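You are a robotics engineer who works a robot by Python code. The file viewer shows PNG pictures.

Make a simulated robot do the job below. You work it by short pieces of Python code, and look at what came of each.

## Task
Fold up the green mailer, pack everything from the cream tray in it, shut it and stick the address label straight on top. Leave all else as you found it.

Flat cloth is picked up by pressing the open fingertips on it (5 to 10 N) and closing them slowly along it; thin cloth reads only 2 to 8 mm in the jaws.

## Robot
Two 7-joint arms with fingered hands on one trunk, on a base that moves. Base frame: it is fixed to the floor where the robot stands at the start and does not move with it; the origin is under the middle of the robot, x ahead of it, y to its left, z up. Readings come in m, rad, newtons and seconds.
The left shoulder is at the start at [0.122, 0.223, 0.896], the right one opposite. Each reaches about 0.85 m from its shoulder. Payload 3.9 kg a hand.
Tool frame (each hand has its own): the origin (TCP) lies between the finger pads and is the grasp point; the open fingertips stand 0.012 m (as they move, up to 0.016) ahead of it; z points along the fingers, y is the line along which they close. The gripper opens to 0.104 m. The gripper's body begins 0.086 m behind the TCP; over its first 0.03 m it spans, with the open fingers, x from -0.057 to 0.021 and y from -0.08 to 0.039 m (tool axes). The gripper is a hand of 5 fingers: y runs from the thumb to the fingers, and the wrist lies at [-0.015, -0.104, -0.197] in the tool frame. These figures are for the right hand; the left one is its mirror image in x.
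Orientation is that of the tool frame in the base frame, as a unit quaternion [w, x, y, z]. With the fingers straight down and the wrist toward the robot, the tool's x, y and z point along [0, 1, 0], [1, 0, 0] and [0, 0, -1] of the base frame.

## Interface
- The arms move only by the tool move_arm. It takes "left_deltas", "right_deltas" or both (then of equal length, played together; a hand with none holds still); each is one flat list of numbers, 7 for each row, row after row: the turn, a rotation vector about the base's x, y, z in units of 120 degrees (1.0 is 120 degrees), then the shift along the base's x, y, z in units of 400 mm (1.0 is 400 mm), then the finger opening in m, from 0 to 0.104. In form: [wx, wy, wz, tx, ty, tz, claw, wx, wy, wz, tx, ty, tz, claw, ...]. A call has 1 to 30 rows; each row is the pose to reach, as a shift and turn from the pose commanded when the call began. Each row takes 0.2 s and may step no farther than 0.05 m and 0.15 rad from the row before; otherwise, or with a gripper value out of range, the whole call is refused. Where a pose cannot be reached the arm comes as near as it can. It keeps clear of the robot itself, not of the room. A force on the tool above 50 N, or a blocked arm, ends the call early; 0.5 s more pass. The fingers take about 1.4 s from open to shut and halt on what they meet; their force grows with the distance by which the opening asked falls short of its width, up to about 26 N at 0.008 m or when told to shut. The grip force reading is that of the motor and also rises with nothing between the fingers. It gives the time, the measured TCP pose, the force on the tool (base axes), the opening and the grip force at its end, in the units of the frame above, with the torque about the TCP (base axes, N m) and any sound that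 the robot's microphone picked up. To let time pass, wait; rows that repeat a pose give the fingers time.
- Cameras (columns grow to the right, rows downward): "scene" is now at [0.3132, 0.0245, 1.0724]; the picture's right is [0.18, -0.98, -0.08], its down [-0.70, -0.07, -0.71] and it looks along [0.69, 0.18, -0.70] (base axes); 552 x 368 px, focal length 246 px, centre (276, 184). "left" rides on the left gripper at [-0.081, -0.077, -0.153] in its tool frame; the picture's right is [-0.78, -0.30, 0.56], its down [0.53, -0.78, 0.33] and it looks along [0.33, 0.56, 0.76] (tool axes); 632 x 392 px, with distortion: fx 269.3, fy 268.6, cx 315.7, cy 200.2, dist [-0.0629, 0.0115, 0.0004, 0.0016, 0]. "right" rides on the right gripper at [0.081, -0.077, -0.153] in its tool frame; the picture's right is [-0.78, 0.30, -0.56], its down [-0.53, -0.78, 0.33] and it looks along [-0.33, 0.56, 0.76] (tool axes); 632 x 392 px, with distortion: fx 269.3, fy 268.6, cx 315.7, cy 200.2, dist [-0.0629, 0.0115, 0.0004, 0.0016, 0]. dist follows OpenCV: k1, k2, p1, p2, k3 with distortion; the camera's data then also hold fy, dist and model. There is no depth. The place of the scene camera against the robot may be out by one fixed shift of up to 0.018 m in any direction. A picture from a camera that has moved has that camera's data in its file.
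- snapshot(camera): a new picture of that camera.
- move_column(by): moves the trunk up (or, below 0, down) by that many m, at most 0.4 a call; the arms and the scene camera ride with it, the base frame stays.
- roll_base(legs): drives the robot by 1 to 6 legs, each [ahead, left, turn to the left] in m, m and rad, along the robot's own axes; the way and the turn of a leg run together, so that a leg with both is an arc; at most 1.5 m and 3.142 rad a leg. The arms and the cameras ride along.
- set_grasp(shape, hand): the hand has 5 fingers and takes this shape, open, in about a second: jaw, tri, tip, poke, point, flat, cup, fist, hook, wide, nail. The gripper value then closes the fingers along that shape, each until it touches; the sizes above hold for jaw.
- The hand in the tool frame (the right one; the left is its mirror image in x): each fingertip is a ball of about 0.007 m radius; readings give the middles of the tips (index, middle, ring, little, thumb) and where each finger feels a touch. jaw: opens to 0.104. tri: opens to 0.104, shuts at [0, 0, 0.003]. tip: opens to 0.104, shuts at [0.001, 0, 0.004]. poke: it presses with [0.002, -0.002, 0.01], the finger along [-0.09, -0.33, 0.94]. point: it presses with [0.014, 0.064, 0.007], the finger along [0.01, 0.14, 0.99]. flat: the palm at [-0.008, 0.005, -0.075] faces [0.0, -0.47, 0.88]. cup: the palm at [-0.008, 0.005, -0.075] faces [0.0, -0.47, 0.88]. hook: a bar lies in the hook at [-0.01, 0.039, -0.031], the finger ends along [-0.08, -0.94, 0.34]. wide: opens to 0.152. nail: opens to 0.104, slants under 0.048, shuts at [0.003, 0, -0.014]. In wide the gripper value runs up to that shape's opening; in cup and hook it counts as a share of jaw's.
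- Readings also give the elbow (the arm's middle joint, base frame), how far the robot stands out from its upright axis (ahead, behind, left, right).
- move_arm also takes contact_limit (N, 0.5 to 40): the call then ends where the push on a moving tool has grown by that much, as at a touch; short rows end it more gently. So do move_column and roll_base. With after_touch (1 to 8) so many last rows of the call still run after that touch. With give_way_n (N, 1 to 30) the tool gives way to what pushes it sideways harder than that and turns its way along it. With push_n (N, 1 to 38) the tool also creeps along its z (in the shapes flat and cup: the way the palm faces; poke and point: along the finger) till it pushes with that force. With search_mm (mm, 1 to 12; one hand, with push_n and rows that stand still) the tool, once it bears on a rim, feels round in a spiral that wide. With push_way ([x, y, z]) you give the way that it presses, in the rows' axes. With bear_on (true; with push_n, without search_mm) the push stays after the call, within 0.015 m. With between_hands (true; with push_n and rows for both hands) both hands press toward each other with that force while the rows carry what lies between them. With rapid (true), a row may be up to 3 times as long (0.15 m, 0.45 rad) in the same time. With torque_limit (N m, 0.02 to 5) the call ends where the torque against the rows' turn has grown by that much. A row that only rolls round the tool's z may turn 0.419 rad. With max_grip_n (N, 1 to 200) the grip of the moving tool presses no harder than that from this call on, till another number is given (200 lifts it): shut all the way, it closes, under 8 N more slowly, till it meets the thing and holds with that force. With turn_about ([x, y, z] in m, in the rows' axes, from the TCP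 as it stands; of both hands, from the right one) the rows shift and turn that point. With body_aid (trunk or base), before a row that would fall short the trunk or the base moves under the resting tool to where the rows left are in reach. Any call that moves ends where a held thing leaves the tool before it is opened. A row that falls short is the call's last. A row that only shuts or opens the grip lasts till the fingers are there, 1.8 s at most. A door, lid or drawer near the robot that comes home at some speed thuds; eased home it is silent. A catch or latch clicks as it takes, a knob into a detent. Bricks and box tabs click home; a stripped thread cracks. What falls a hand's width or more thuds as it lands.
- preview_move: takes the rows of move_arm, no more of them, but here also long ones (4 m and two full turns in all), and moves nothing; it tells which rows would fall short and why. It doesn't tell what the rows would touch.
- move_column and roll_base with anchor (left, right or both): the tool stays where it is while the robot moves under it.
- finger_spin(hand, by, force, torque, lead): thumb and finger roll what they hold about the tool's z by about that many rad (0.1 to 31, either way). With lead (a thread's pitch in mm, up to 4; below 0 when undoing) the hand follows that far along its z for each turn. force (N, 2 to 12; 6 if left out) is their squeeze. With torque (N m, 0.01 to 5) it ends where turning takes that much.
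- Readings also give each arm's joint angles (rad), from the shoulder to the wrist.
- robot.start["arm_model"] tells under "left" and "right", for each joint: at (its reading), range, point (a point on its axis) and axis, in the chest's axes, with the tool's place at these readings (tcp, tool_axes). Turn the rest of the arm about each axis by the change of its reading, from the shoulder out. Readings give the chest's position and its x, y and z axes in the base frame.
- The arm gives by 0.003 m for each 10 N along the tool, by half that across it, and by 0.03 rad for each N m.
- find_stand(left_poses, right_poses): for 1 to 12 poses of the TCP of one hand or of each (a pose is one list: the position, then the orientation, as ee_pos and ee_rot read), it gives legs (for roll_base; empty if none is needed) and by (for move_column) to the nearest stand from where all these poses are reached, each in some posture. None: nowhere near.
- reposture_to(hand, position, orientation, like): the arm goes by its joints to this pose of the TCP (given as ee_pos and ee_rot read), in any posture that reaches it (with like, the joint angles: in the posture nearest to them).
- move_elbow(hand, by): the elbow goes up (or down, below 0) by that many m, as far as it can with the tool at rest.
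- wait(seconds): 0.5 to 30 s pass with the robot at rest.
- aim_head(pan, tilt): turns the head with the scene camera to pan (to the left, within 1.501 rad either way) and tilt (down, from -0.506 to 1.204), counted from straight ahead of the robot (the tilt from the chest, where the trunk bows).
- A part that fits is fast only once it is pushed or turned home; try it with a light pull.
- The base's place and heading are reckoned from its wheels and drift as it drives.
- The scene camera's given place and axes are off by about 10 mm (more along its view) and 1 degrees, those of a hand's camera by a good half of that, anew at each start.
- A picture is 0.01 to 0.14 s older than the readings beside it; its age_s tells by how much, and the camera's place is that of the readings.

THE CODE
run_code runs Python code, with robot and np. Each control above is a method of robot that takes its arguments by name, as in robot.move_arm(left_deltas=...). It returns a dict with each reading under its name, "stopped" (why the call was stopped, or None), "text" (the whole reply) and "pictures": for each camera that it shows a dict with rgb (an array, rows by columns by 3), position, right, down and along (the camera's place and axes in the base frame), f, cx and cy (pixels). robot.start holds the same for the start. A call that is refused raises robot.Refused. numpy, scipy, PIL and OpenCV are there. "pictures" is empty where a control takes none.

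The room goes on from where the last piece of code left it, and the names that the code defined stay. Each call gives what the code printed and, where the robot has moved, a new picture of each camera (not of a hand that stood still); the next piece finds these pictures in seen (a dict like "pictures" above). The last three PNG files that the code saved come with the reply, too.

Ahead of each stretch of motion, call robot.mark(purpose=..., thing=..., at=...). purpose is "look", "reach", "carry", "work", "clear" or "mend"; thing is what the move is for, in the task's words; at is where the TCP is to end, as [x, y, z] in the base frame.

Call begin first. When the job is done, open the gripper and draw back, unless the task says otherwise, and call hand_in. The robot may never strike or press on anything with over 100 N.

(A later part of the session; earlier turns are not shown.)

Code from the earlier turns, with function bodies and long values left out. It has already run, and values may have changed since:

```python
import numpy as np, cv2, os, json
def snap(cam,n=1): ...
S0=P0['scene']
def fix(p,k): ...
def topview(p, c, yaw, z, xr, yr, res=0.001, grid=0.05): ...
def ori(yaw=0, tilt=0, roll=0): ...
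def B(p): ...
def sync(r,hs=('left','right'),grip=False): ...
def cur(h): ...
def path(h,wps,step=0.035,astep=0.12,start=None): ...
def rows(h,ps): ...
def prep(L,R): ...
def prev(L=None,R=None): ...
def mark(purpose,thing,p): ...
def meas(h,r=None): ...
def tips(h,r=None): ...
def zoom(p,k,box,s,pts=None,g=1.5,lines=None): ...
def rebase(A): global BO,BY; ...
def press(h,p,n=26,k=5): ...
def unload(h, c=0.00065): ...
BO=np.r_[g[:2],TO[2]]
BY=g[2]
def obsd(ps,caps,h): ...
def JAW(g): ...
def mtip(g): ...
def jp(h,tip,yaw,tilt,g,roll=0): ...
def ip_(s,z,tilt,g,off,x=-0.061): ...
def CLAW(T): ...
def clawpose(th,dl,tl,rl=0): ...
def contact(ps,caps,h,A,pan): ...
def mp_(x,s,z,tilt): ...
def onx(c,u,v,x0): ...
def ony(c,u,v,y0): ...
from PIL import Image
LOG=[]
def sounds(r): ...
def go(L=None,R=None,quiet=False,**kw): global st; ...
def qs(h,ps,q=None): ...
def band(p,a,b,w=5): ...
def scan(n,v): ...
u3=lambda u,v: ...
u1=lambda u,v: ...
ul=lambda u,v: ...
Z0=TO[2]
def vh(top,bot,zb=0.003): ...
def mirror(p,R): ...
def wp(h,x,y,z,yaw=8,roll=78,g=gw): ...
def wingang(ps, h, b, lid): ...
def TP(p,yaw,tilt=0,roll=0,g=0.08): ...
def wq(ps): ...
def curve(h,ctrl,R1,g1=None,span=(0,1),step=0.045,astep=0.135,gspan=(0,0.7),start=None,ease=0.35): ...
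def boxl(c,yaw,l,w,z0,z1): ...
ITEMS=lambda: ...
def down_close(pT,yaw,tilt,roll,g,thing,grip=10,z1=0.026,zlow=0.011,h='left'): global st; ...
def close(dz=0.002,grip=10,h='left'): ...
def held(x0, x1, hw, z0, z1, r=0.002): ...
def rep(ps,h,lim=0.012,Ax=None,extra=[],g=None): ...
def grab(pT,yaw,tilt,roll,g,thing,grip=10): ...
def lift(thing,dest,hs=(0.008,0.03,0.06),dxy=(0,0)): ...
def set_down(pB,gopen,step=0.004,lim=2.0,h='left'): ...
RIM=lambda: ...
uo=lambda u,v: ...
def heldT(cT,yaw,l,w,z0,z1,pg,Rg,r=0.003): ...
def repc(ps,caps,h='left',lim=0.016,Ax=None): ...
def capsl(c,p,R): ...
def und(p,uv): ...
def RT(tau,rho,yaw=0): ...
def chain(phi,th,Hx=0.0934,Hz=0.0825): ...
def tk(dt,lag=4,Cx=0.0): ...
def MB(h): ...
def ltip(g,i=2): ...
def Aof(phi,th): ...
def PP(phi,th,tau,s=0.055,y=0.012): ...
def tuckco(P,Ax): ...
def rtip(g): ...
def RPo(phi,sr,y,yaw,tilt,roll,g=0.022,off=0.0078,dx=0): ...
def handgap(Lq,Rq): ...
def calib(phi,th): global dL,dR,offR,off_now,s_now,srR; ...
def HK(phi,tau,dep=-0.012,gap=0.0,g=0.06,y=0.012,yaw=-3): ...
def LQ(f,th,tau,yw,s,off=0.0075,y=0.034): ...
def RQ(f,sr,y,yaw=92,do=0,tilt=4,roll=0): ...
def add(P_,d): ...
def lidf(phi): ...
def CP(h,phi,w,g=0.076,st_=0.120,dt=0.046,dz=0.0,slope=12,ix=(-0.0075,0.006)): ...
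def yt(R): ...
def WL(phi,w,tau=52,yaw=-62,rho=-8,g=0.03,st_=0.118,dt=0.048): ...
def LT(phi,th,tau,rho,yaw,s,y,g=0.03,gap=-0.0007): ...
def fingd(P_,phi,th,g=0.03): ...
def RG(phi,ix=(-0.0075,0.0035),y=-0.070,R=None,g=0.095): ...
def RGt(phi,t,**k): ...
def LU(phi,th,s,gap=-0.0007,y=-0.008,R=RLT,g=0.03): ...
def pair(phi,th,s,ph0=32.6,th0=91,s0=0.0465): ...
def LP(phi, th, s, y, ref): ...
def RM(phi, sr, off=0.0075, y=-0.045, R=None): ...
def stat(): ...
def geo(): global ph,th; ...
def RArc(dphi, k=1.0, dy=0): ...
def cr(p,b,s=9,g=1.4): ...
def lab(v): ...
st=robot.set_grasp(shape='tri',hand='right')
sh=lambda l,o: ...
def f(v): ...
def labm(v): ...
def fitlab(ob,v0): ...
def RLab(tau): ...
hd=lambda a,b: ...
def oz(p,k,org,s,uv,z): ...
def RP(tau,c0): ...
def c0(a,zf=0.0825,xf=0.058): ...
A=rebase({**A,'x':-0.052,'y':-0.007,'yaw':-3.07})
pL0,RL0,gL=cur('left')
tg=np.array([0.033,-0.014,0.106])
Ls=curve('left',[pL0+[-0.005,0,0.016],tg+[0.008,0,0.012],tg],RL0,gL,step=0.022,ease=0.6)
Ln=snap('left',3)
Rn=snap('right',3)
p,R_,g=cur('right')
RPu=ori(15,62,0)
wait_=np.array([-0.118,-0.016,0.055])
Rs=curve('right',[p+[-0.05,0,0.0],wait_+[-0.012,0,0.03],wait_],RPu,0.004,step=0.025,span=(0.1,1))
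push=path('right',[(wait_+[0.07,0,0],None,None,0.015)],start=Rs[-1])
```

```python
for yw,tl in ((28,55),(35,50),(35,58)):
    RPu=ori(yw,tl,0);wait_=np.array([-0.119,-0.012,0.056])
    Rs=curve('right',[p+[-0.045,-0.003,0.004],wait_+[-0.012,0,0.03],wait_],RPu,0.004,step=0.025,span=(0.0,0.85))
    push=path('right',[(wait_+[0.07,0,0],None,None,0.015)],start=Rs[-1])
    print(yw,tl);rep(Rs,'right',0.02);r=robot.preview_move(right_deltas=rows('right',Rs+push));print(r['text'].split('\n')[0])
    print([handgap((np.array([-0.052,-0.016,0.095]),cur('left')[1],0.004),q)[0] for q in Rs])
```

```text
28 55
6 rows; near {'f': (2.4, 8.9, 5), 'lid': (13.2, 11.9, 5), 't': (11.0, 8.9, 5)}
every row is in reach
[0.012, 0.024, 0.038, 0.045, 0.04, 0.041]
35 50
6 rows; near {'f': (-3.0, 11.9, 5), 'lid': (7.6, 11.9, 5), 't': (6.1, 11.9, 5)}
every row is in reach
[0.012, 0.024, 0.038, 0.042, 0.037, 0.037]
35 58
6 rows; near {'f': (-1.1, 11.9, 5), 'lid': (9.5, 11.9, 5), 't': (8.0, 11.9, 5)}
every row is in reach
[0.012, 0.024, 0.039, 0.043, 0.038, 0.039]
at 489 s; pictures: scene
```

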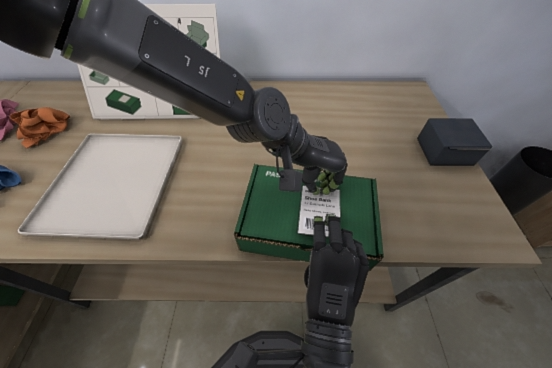

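```python
RPu=ori(28,55,0);wait_=np.array([-0.119,-0.012,0.056])
Rs=curve('right',[p+[-0.045,-0.003,0.004],wait_+[-0.012,0,0.03],wait_],RPu,0.004,step=0.025,span=(0.0,0.85))
unload('left',0.0005)
pL0,RL0,gL=cur('left');RL1=ori(-73,4,0)
tg=np.array([-0.012,-0.017,0.101])
Ls=[(pL0+[0,0,0.006],RL0,gL)]+curve('left',[pL0+[-0.004,0,0.02],tg+[0.004,0,0.012],tg],RL1,gL,step=0.016,ease=0.5,start=(pL0+[0,0,0.006],RL0,gL))
print(len(Ls),len(Rs),[q[0].round(3).tolist() for q in Ls])
mark('work','address label',tg-[0,0,0.007])
go(L=Ls,R=Rs,quiet=True)
press('left',tg-[0,0,0.006],n=12,k=4)
stat()
Ln=snap('left',2)
Image.fromarray(topview(fix(Ln,'left'),BO,BY,Z0+0.082,(-0.11,0.11),(-0.15,0.15),0.00025,0.02)).save('a.png')
unload('left',0.0005)
pL0,RL0,gL=cur('left')
tg=np.array([-0.053,-0.017,0.100])
Ls=[(pL0+[0,0,0.006],RL0,gL)]+curve('left',[pL0+[-0.004,0,0.02],tg+[0.004,0,0.012],tg],RL1,gL,step=0.016,ease=0.5,start=(pL0+[0,0,0.006],RL0,gL))
mark('work','address label',tg-[0,0,0.007])
go(L=Ls,quiet=True)
press('left',tg-[0,0,0.006],n=12,k=4)
stat()
Sn=snap('scene',3);Ln=snap('left',3);Rn=snap('right',3)
Image.fromarray(topview(fix(Ln,'left'),BO,BY,Z0+0.081,(-0.11,0.11),(-0.15,0.15),0.00025,0.02)).save('b.png')
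```

```text
6 6 [[0.032, -0.018, 0.095], [0.028, -0.017, 0.103], [0.018, -0.017, 0.109], [0.005, -0.017, 0.111], [-0.007, -0.017, 0.108], [-0.012, -0.017, 0.101]]
left pressing [-0.0144 -0.0259  0.0912] [-0.7, 1.8, 14.2]
None
[[-0.0144 -0.0259  0.0912]
 [ 0.0013 -0.0212  0.0913]
 [ 0.0178 -0.0163  0.0944]
 [ 0.032  -0.0138  0.1072]
 [-0.0147 -0.0059  0.0911]]
[[-0.1167  0.0021  0.0635]
 [-0.1084 -0.013   0.0633]
 [-0.1513 -0.0551  0.0833]
 [-0.1528 -0.0678  0.0865]
 [-0.1231 -0.0115  0.0478]]
(array([ 0.155,  0.099, -0.01 ]), array([-0.29,  1.91, 14.2 ])) (array([-0.01 ,  0.002,  0.02 ]), array([-0.07, -0.29,  0.  ])) [None, None, None, None, [-0.0031, -0.0136, 0.0121]] None
cmd-meas [0. 0. 0.] [ 0.0012 -0.0025 -0.0022]
left pressing [-0.0566 -0.0252  0.0898] [-1.8, 1.8, 11.0]
None
[[-0.0566 -0.0252  0.0898]
 [-0.0409 -0.0207  0.09  ]
 [-0.0244 -0.0159  0.093 ]
 [-0.0102 -0.0134  0.1059]
 [-0.0568 -0.0052  0.0895]]
[[-0.1176  0.0028  0.0624]
 [-0.1094 -0.0125  0.0622]
 [-0.1524 -0.0543  0.0823]
 [-0.1539 -0.0671  0.0855]
 [-0.1242 -0.0108  0.0467]]
(array([ 0.163,  0.087, -0.01 ]), array([-1.37,  2.15, 11.  ])) (array([ 0.008, -0.012, -0.02 ]), array([-0.08, -0.8 ,  0.2 ])) [None, None, None, None, [-0.0029, -0.0125, 0.0123]] None
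cmd-meas [0. 0. 0.] [ 0.0022 -0.0031 -0.0011]
at 496 s; pictures: scene, right, left, a.png, b.png
```

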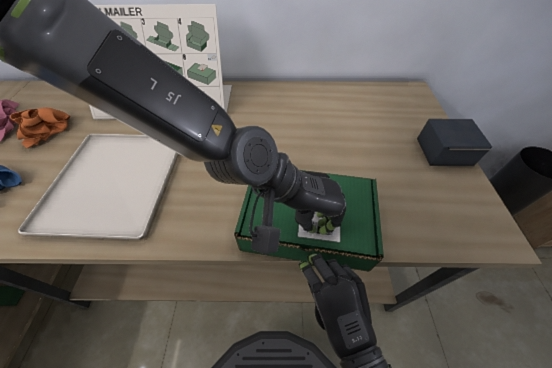

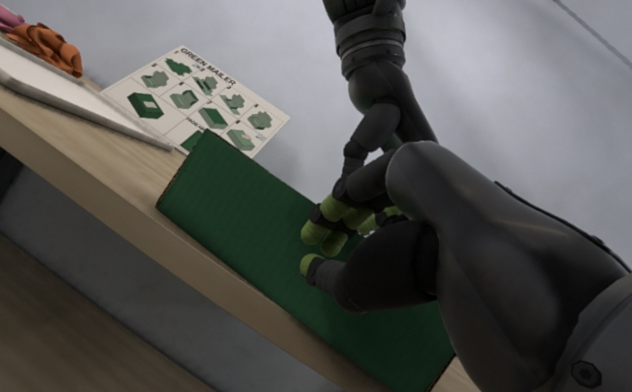

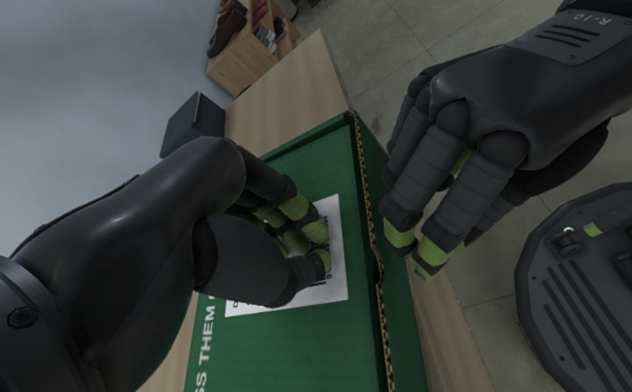

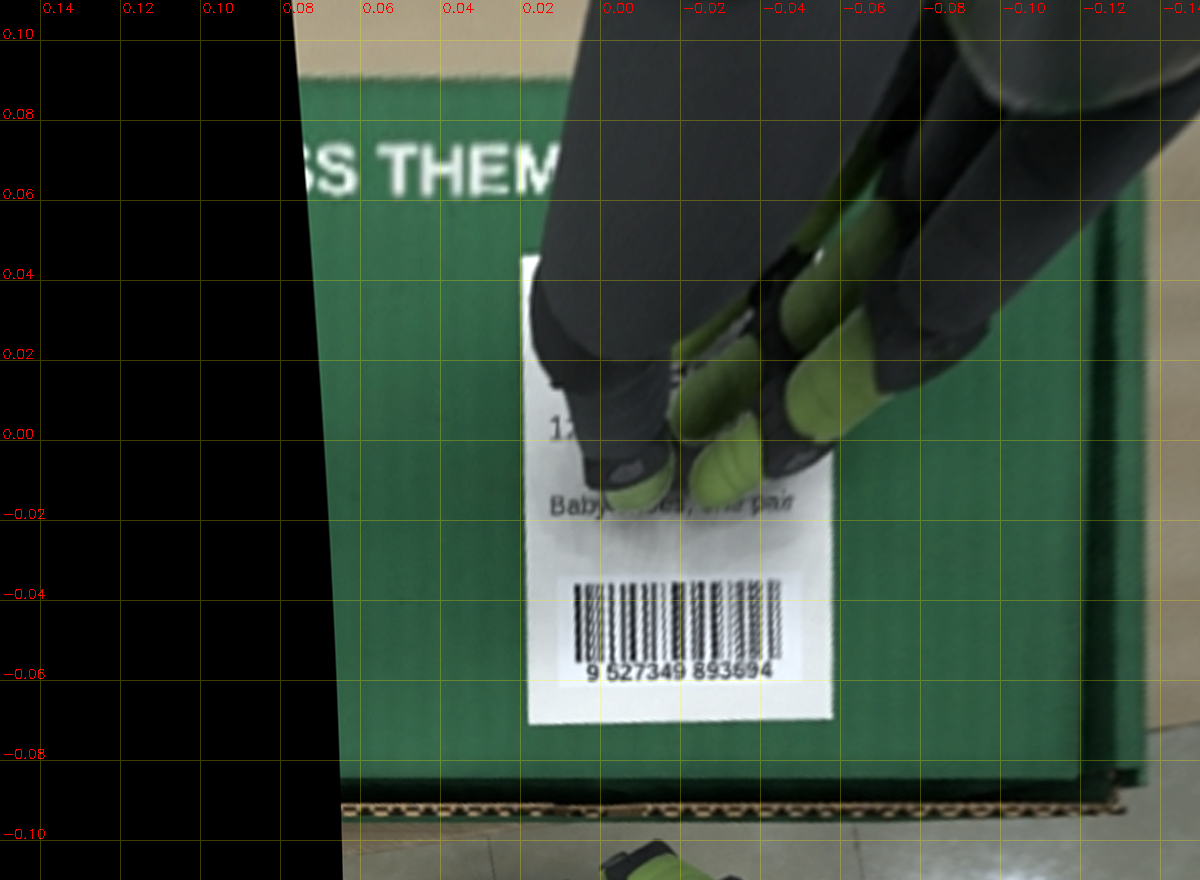

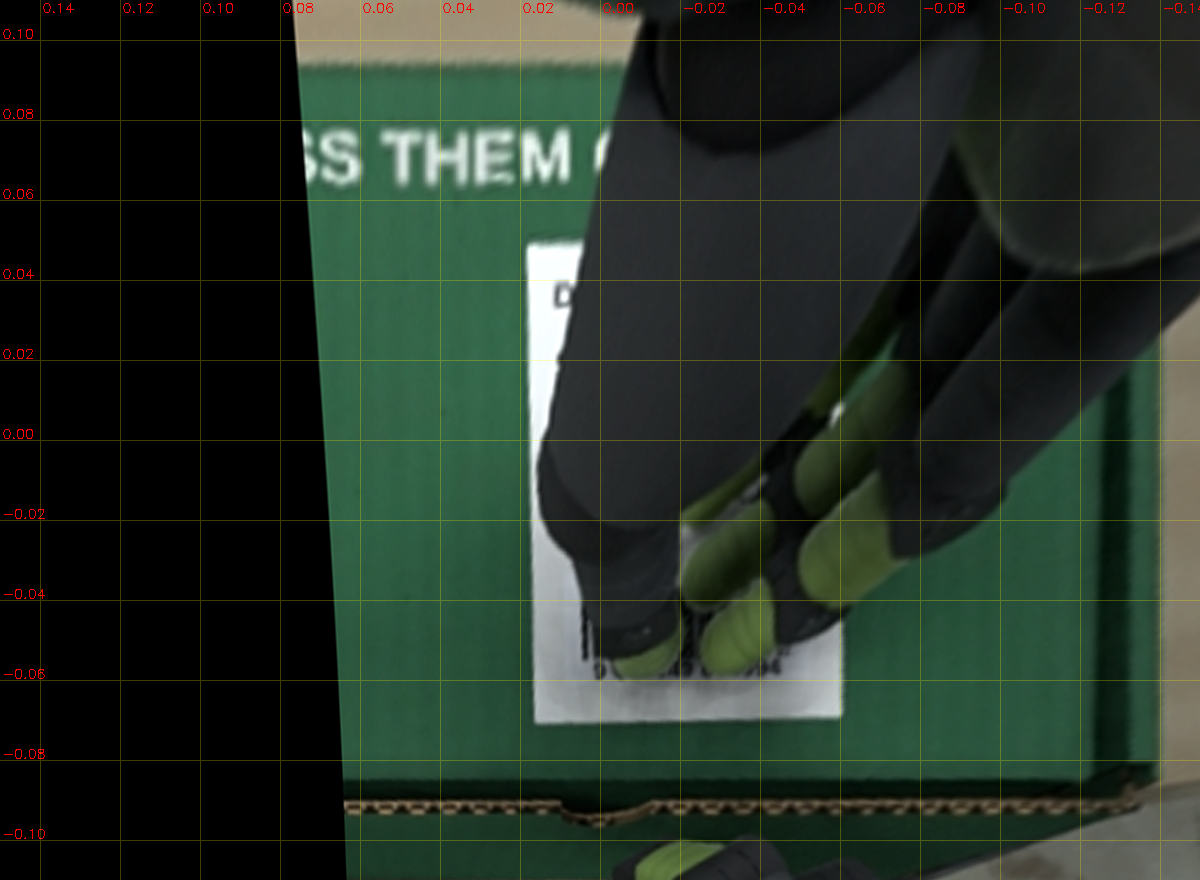

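```python
unload('left',0.0005)
pL0,RL0,gL=cur('left');p,R_,g=cur('right')
s0=(pL0+[0,0,0.008],RL0,gL)
Ls=[s0]+curve('left',[pL0+[0,0.002,0.04],(-0.02,0.05,0.16),(0.03,0.115,0.17)],ori(-70,4,0),0.03,step=0.035,ease=0.6,start=s0)
Rs=[(p+[d,0,0],R_,g) for d in (0.0,0.004,0.010,0.018,0.028,0.039,0.050,0.059,0.065)]
print(len(Ls),len(Rs),[handgap(a,b)[0] for a,b in zip(Ls,Rs)])
mark('mend','green mailer',Rs[-1][0])
go(L=Ls,R=Rs,quiet=True)
stat()
Sn=snap('scene',3);Ln=snap('left',3);Rn=snap('right',3)
Image.fromarray(topview(fix(Ln,'left'),BO,BY,Z0+0.082,(-0.06,0.17),(-0.15,0.16),0.00025,0.02)).save('a.png')
zoom(Ln,'left',(250,0,632,392),3,None,1.3).save('b.png')
```

```text
8 9 [0.039, 0.047, 0.062, 0.082, 0.104, 0.124, 0.141, 0.151]
None
[[0.0312 0.0916 0.168 ]
 [0.0463 0.0976 0.1687]
 [0.0628 0.1027 0.1725]
 [0.0771 0.1057 0.1849]
 [0.023  0.1366 0.1659]]
[[-0.0489  0.0011  0.0625]
 [-0.0399 -0.014   0.063 ]
 [-0.0837 -0.056   0.0822]
 [-0.0852 -0.0688  0.0855]
 [-0.0553 -0.0125  0.0467]]
(array([-0.029,  0.007,  0.01 ]), array([ 0.75, -0.78,  0.  ])) (array([-0.021, -0.047, -0.02 ]), array([-0.27,  0.16, -0.1 ])) None [None, [-0.0121, 0.0292, -0.0001], None, None, None]
cmd-meas [ 0.0005  0.0005 -0.0009] [-0.0016 -0.0014 -0.0012]
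at 498 s; pictures: scene, right, left, a.png, b.png
```

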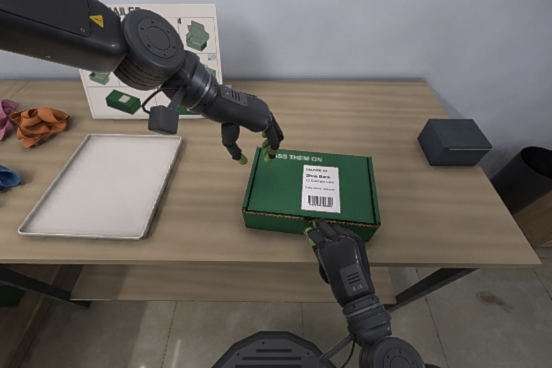

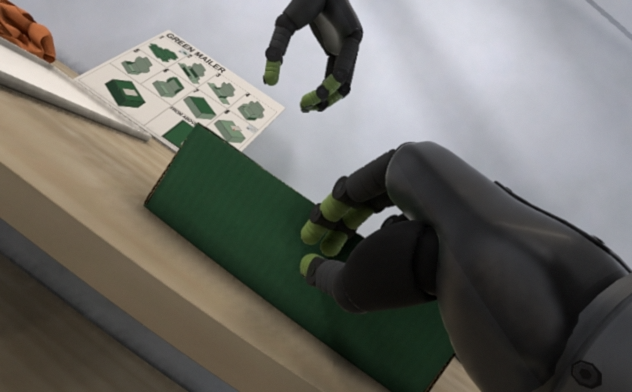

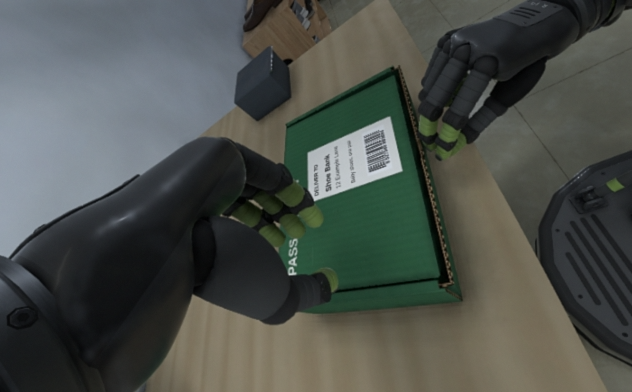

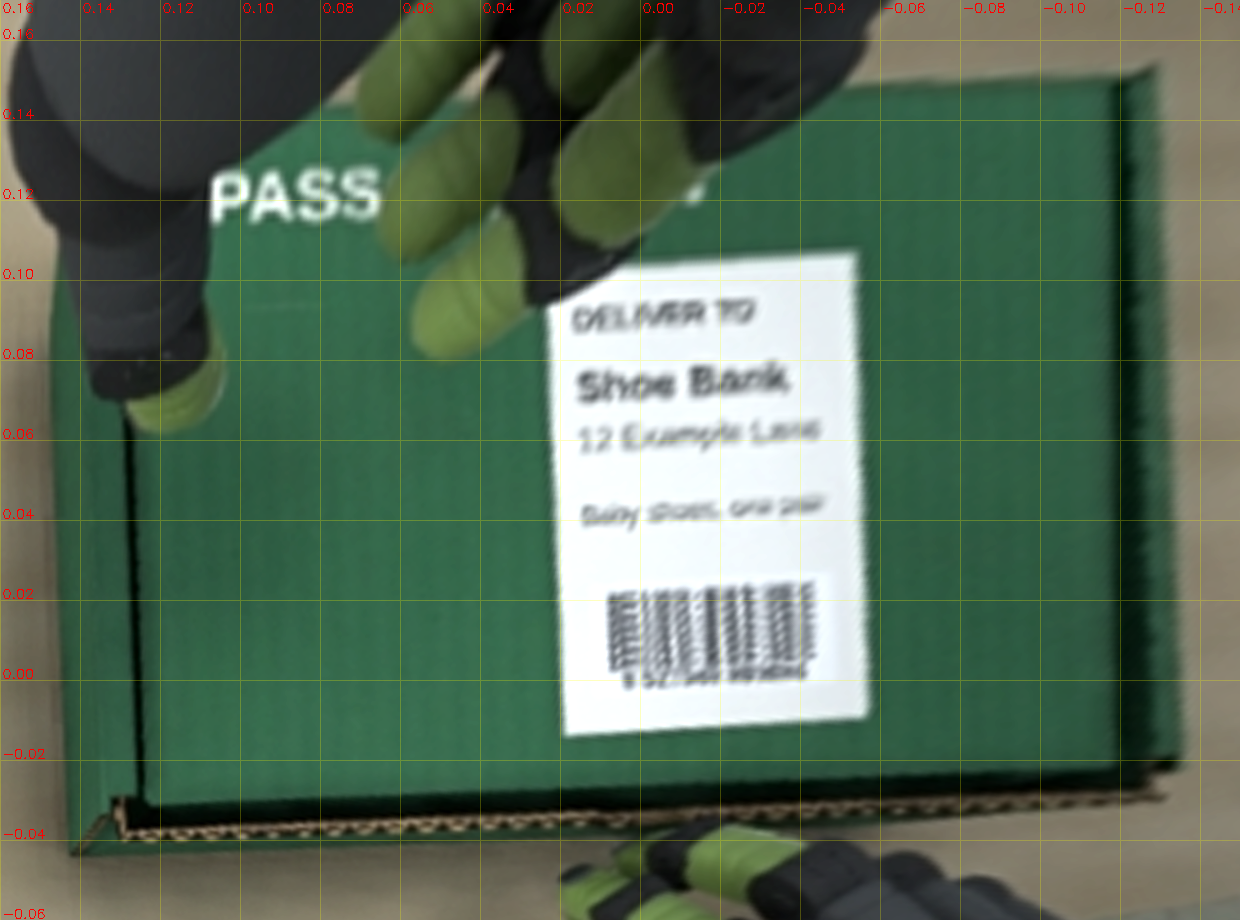

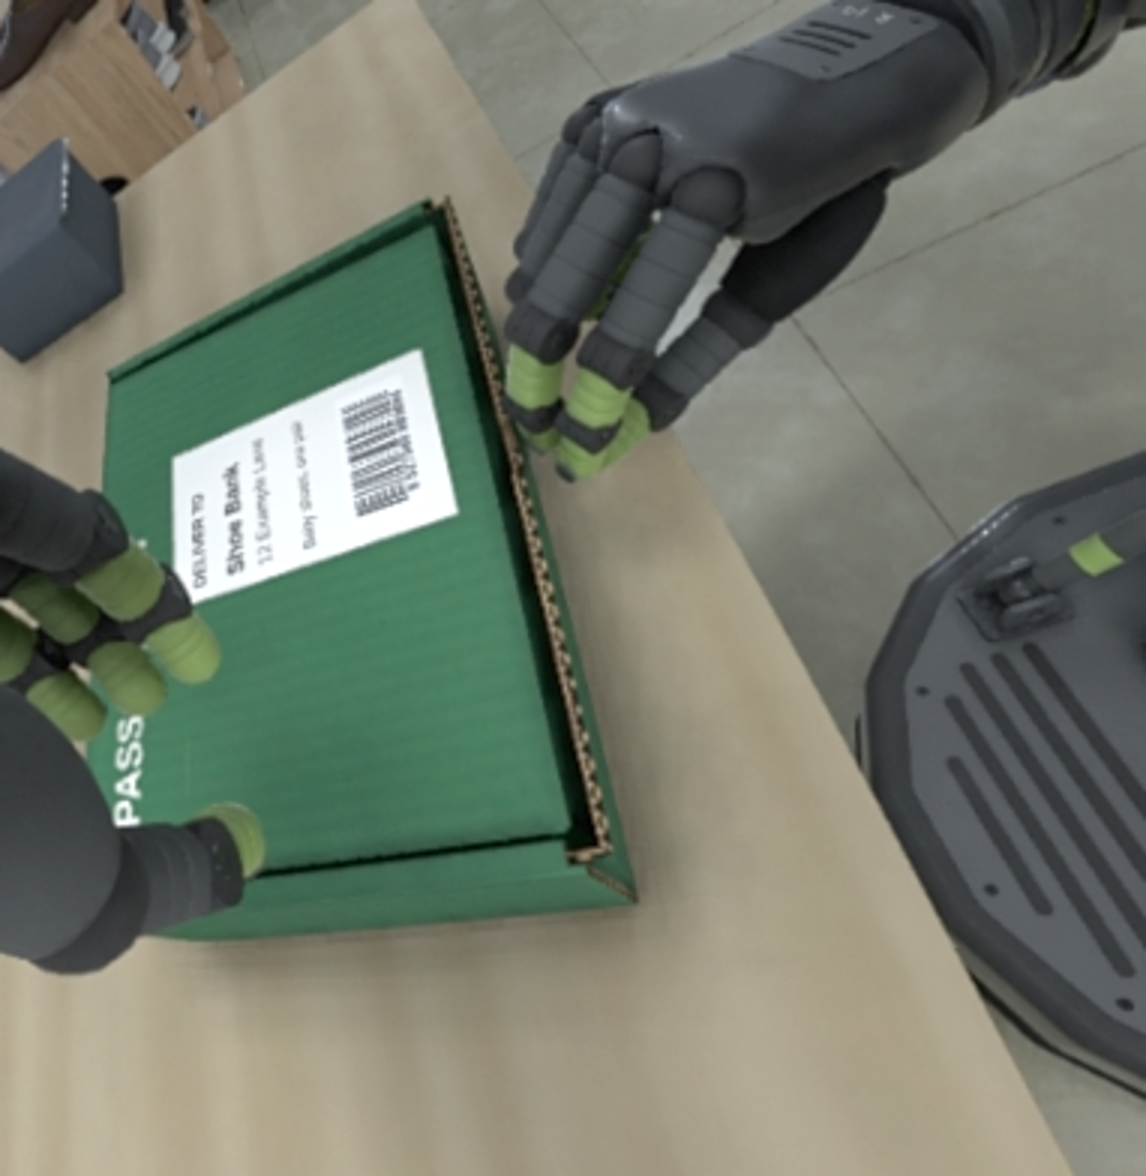

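```python
pL0,RL0,gL=cur('left');p,R_,g=cur('right')
endR=np.array([-0.085,-0.20,0.20]);endL=np.array([0.0,0.21,0.225])
Rs=curve('right',[p+[-0.035,-0.005,0.005],(-0.10,-0.07,0.11),endR],ori(30,45,0),0.08,step=0.03,gspan=(0.3,0.9),ease=0.5)
Ls=curve('left',[endL],ori(-50,10,0),0.08,step=0.014,gspan=(0.1,0.9),ease=0.5)
Ac={**A,'x':0.059,'y':-0.001,'yaw':2.2}
rep(Rs,'right',0.02,Ac);rep(Ls,'left',0.03,Ac);print([q[0].round(3).tolist() for q in Rs],len(Ls))
r=robot.preview_move(**{h+'_deltas':rows(h,p_) for h,p_ in prep(Ls,Rs).items()});print(r['text'].split('\n')[0])
if 'every row is in reach' in r['text']:
    k=next(i for i,q in enumerate(Rs) if q[0][2]>0.083)+1
    mark('clear','green mailer',endR)
    go(L=Ls[:k],R=Rs[:k],quiet=True)
    Rg=snap('right',3);print(B(np.array(Rg['position'])))
    go(L=Ls[k:],R=Rs[k:],quiet=True)
    stat()
    zoom(Rg,'right',(60,100,400,330),4,None,1.5).save('a.png')
    Sn=snap('scene',3);Ln=snap('left',3);Rn=snap('right',3)
    zoom(Sn,'scene',(220,130,410,265),7,None,1.2).save('b.png')
    zoom(Rn,'right',(0,0,632,392),2,None,1.3).save('c.png')
```

```text
11 rows; near {'f': (11.3, 8.9, 0)}
11 rows; near {}
[[-0.068, -0.015, 0.059], [-0.084, -0.024, 0.067], [-0.094, -0.04, 0.082], [-0.096, -0.06, 0.1], [-0.096, -0.083, 0.117], [-0.094, -0.107, 0.134], [-0.092, -0.13, 0.151], [-0.09, -0.152, 0.167], [-0.088, -0.172, 0.18], [-0.086, -0.188, 0.192], [-0.085, -0.2, 0.2]] 11
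right hand would fall short: row 4, 5, 6, 7, 8, 9, 10, 11 (row 4: joint 4 at its end (1 is at the shoulder); short by 0.018 m and 0.017 rad; the last pose is in reach with the trunk moved by 0.1 m; with body_aid the robot looks for a place from which the rows are in reach)
at 498 s; pictures: scene
```

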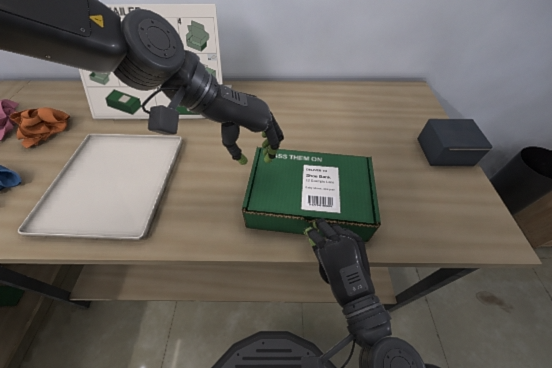

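```python
endR=np.array([-0.035,-0.26,0.15])
Rs=curve('right',[p+[-0.028,-0.01,0.005],(-0.078,-0.10,0.085),(-0.065,-0.2,0.125),endR],ori(30,58,0),0.08,step=0.032,gspan=(0.5,0.95),ease=0.5)
rep(Rs,'right',0.02,Ac);print([q[0].round(3).tolist() for q in Rs],len(Ls))
r=robot.preview_move(**{h+'_deltas':rows(h,p_) for h,p_ in prep(Ls,Rs).items()});print(r['text'].split('\n')[0])
if 'every row is in reach' in r['text']:
    k=next(i for i,q in enumerate(Rs) if q[0][2]>0.083)+1
    mark('clear','green mailer',endR)
    go(L=Ls[:k],R=Rs[:k],quiet=True)
    Rg=snap('right',3);print(B(np.array(Rg['position'])))
    go(L=Ls[k:],R=Rs[k:],quiet=True)
    stat()
    zoom(Rg,'right',(30,60,370,290),4,None,1.5).save('a.png')
    Sn=snap('scene',3);Ln=snap('left',3);Rn=snap('right',3)
    zoom(Sn,'scene',(220,130,410,265),7,None,1.2).save('b.png')
    zoom(Rn,'right',(0,0,632,392),2,None,1.3).save('c.png')
```

```text
12 rows; near {'f': (9.9, 8.9, 0), 't': (18.7, 8.9, 0)}
[[-0.066, -0.019, 0.059], [-0.077, -0.034, 0.064], [-0.08, -0.056, 0.071], [-0.079, -0.081, 0.079], [-0.076, -0.108, 0.089], [-0.073, -0.135, 0.099], [-0.07, -0.162, 0.11], [-0.064, -0.187, 0.12], [-0.056, -0.211, 0.13], [-0.048, -0.231, 0.138], [-0.041, -0.248, 0.145], [-0.035, -0.26, 0.15]] 11
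every row is in reach
[-0.2663 -0.119   0.1129]
None
[[ 0.0258  0.167   0.2317]
 [ 0.0388  0.1787  0.231 ]
 [ 0.0514  0.1894  0.234 ]
 [ 0.0605  0.2006  0.2495]
 [-0.0304  0.2433  0.2152]]
[[-0.0159 -0.2366  0.1879]
 [-0.0067 -0.2519  0.1871]
 [-0.0649 -0.3053  0.1744]
 [-0.0659 -0.3182  0.1773]
 [-0.0531 -0.2695  0.111 ]]
(array([ 0.008, -0.012,  0.01 ]), array([-0.2 ,  0.04,  0.2 ])) (array([ 0.018, -0.055, -0.01 ]), array([0.16, 0.27, 0.  ])) None None
cmd-meas [ 0.0001  0.0029 -0.002 ] [-0.0004 -0.0019 -0.0015]
at 502 s; pictures: scene, right, left, a.png, b.png, c.png
```

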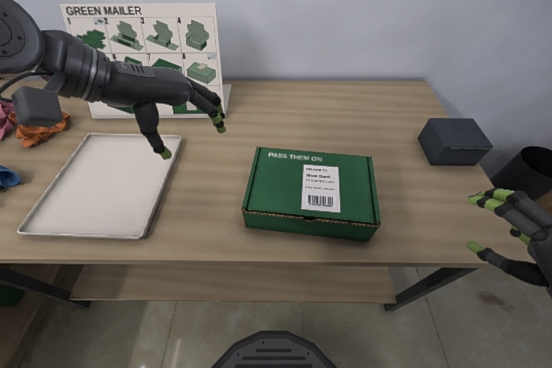

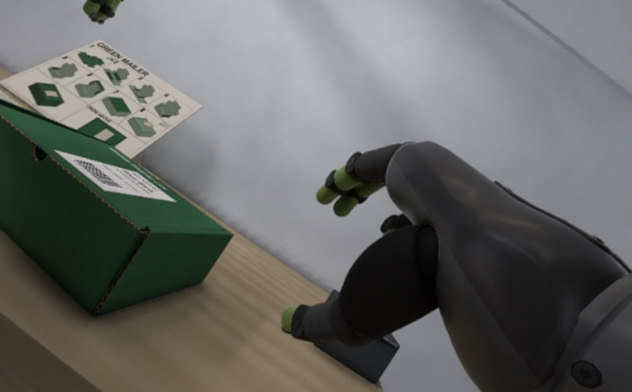

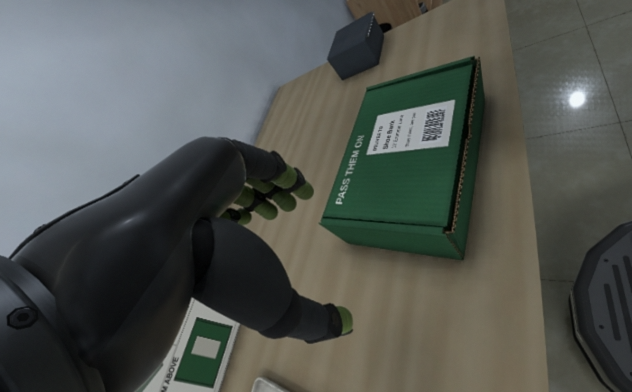

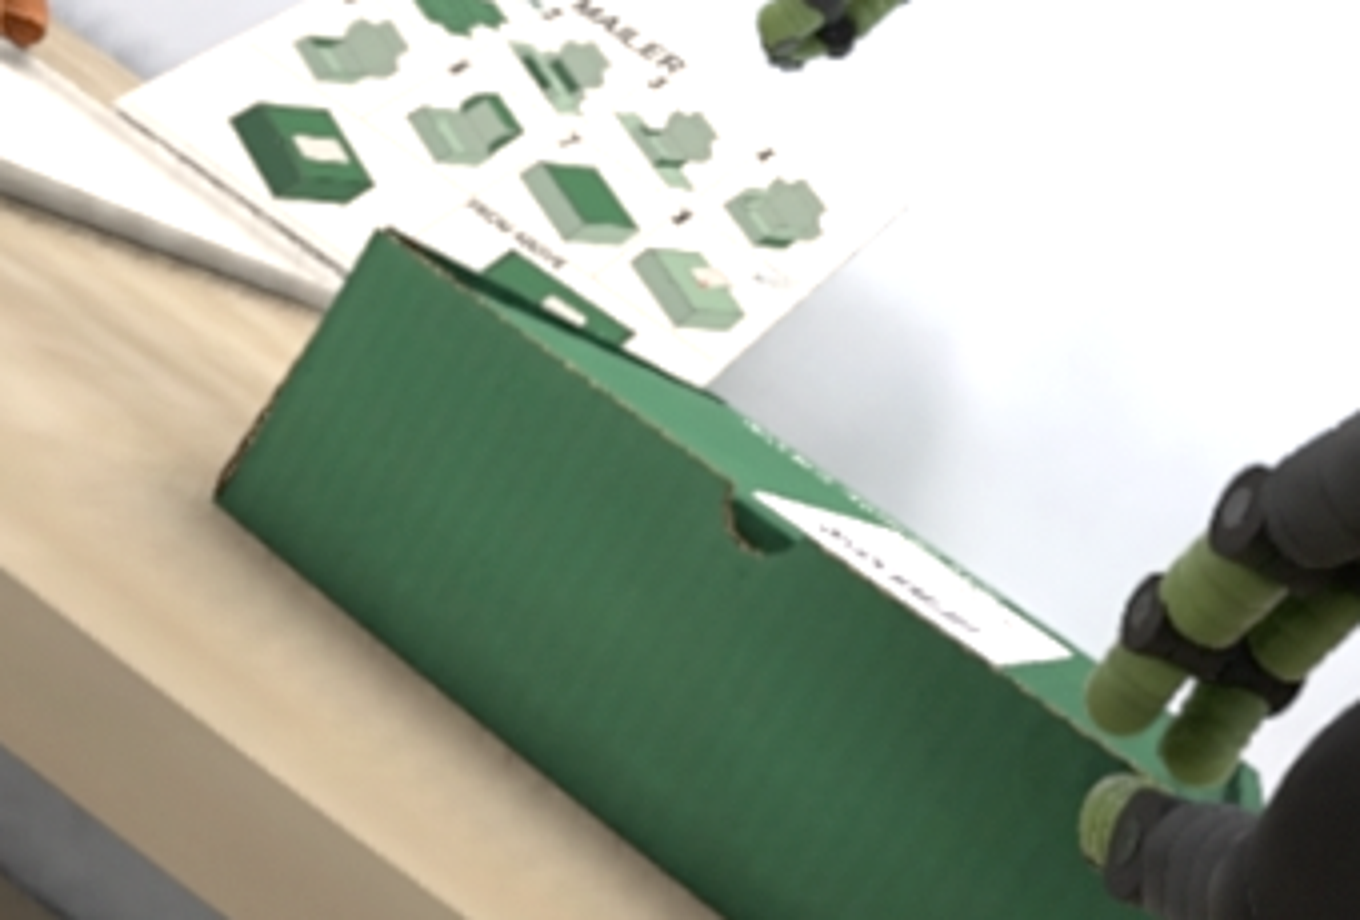

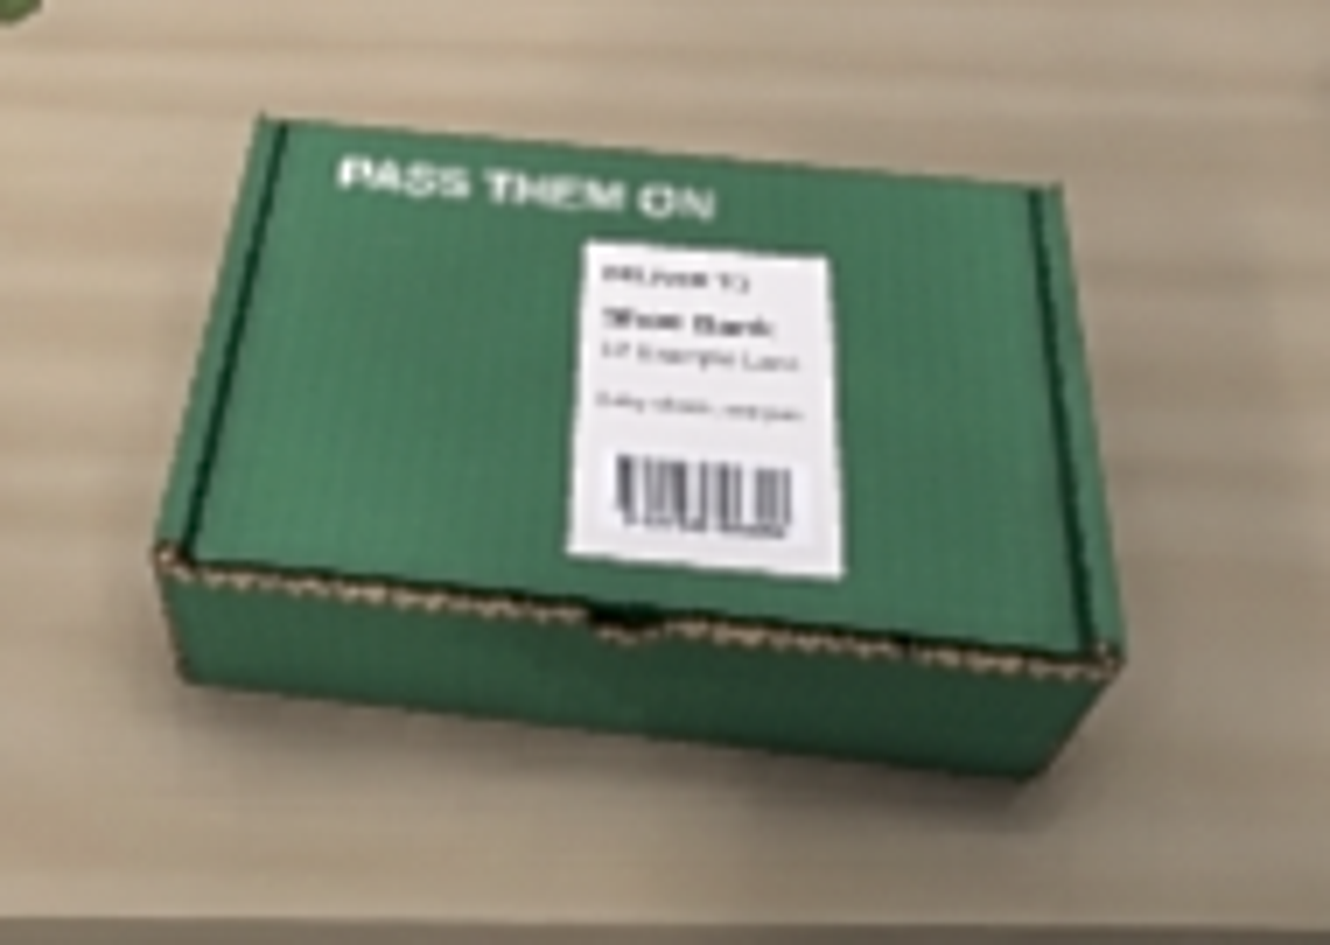

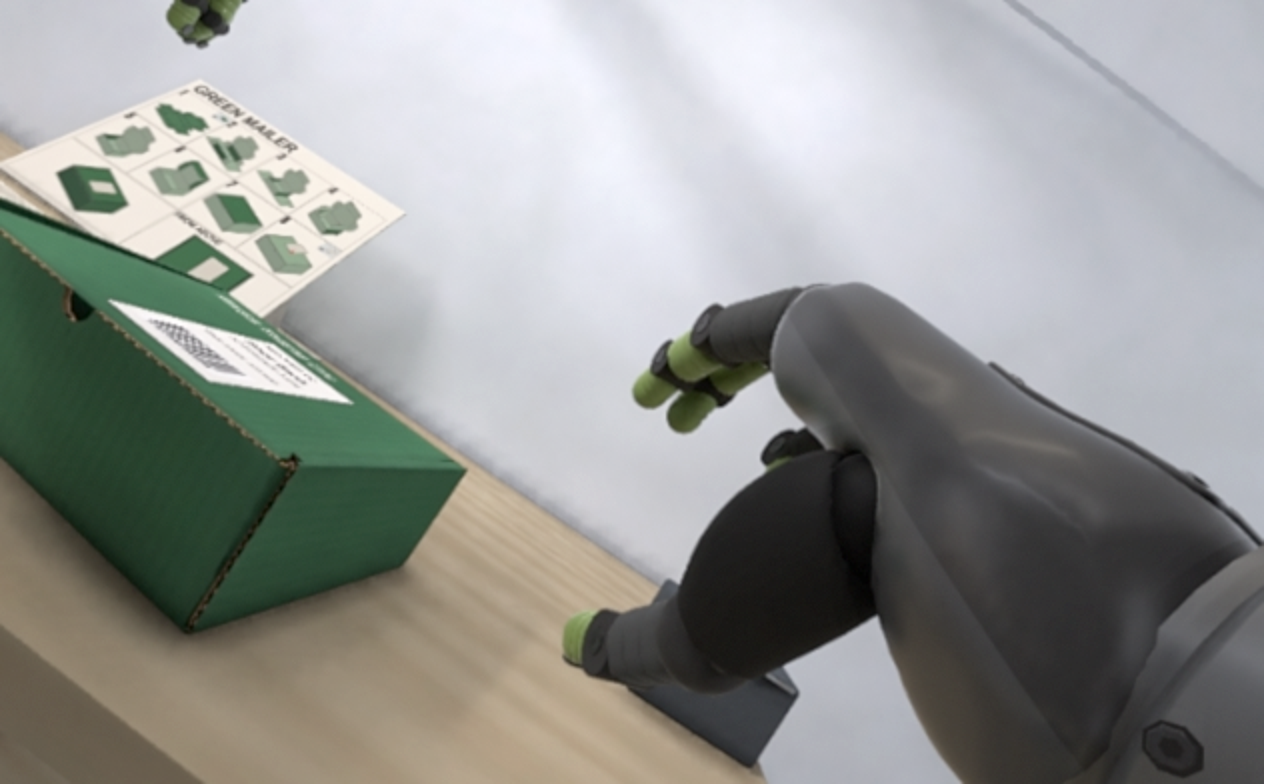

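```python
import re
A=rebase({**A,'x':0.059,'y':-0.001,'yaw':2.2})
im=topview(fix(Ln,'left'),BO,BY,Z0+0.0815,(-0.11,0.11),(-0.15,0.15),0.00025,0)
Image.fromarray(im).save('a.png')
for nm,p_,k in (('left',Ln,'left'),('scene',Sn,'scene')):
    t=topview(fix(p_,k),BO,BY,Z0+0.0815,(-0.11,0.11),(-0.15,0.15),0.00025,0)
    m=(t[...,0]>150).astype(np.uint8);m[:200]=0;m[780:]=0;m[:,:300]=0;m[:,1000:]=0
    c=max(cv2.findContours(m,cv2.RETR_EXTERNAL,cv2.CHAIN_APPROX_NONE)[0],key=cv2.contourArea);(cx,cy),(w_,h_),a_=cv2.minAreaRect(c)
    print(nm,'label centre',round(0.11-cy*0.00025,4),round(0.15-cx*0.00025,4),'size',round(w_*0.00025,4),round(h_*0.00025,4),'angle',round((a_+45)%90-45,2))
mx=[]
for t in LOG:
    for h,v in re.findall(r'(left|right)_contact_force: \[([^\]]*)\]',t): mx.append((round(float(np.linalg.norm([float(x) for x in v.split(',')])),1),h,t.split('\n')[0]))
print(sorted(mx,reverse=True)[:6])
print([ (t.split('\n')[0],l) for t in LOG for l in t.split('\n') if 'sound' in l.lower() or 'thud' in l.lower()])
Image.fromarray(np.vstack([np.array(Image.fromarray(q['rgb']).resize((1104,736),Image.BICUBIC)) for q in (S0,Sn)])).save('b.png')
```

```text
box in table frame [-0.078  -0.0295  0.    ] -6.58
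left label centre -0.013 -0.018 size 0.1175 0.0775 angle 0.0
scene label centre -0.0105 -0.0155 size 0.1201 0.079 angle -1.13
[(40.0, 'left', 'time: 237.6'), (37.9, 'left', 'time: 235.1'), (37.6, 'right', 'time: 273.6'), (37.5, 'right', 'time: 271.5'), (37.0, 'left', 'time: 273.6'), (36.8, 'right', 'time: 267.6')]
[]
at 502 s; pictures: a.png, b.png
```

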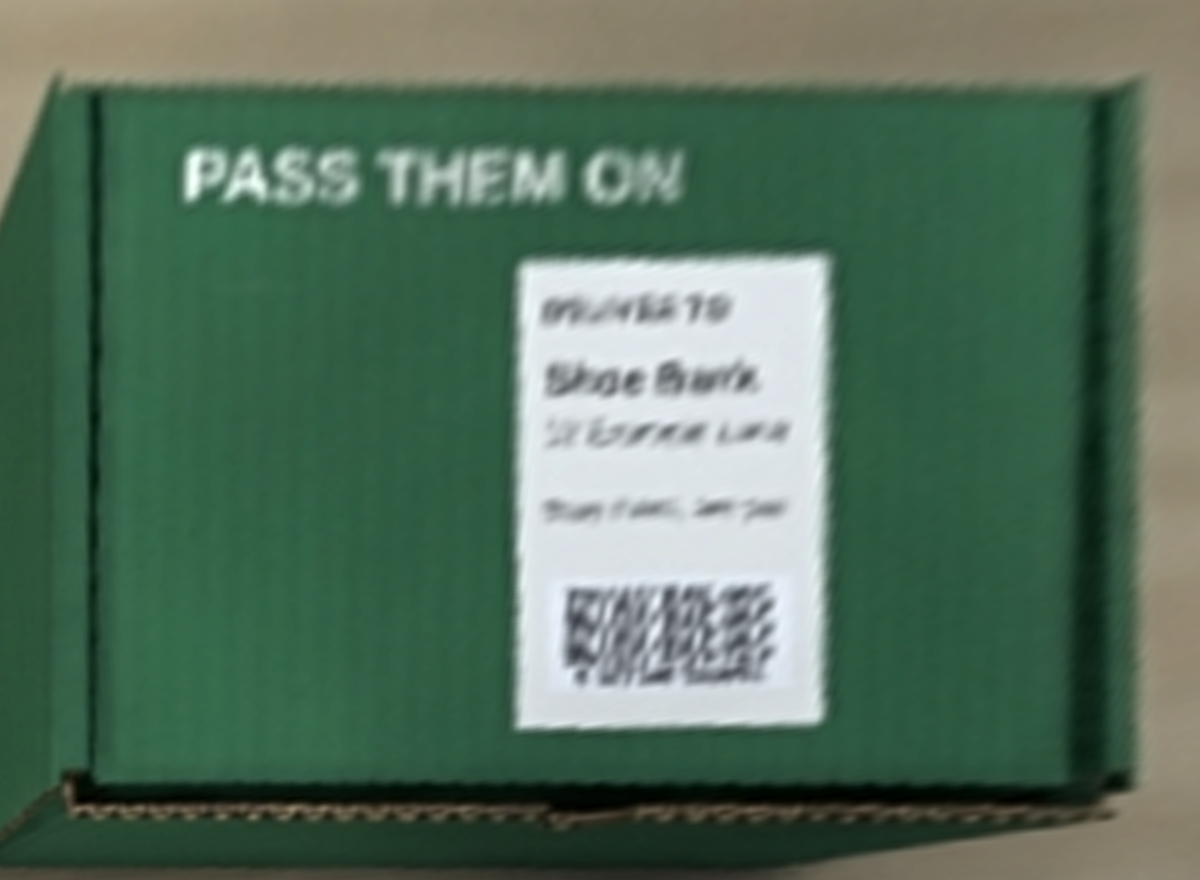

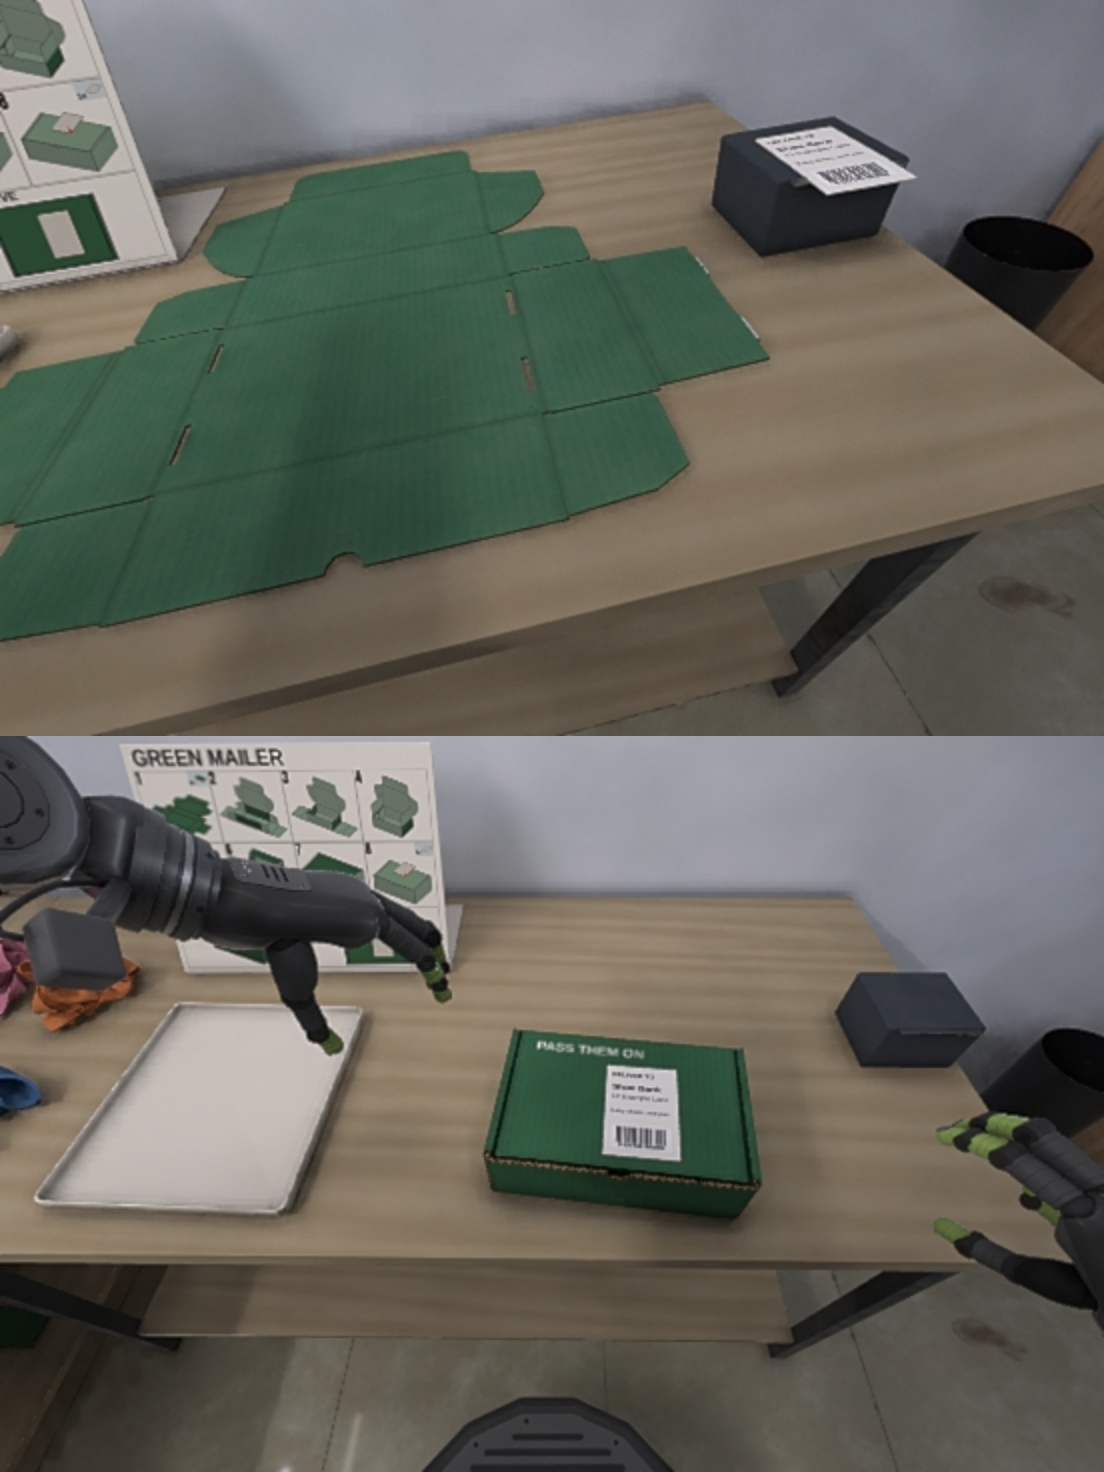

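Request:
hand_in()

```text
Handed in.
```

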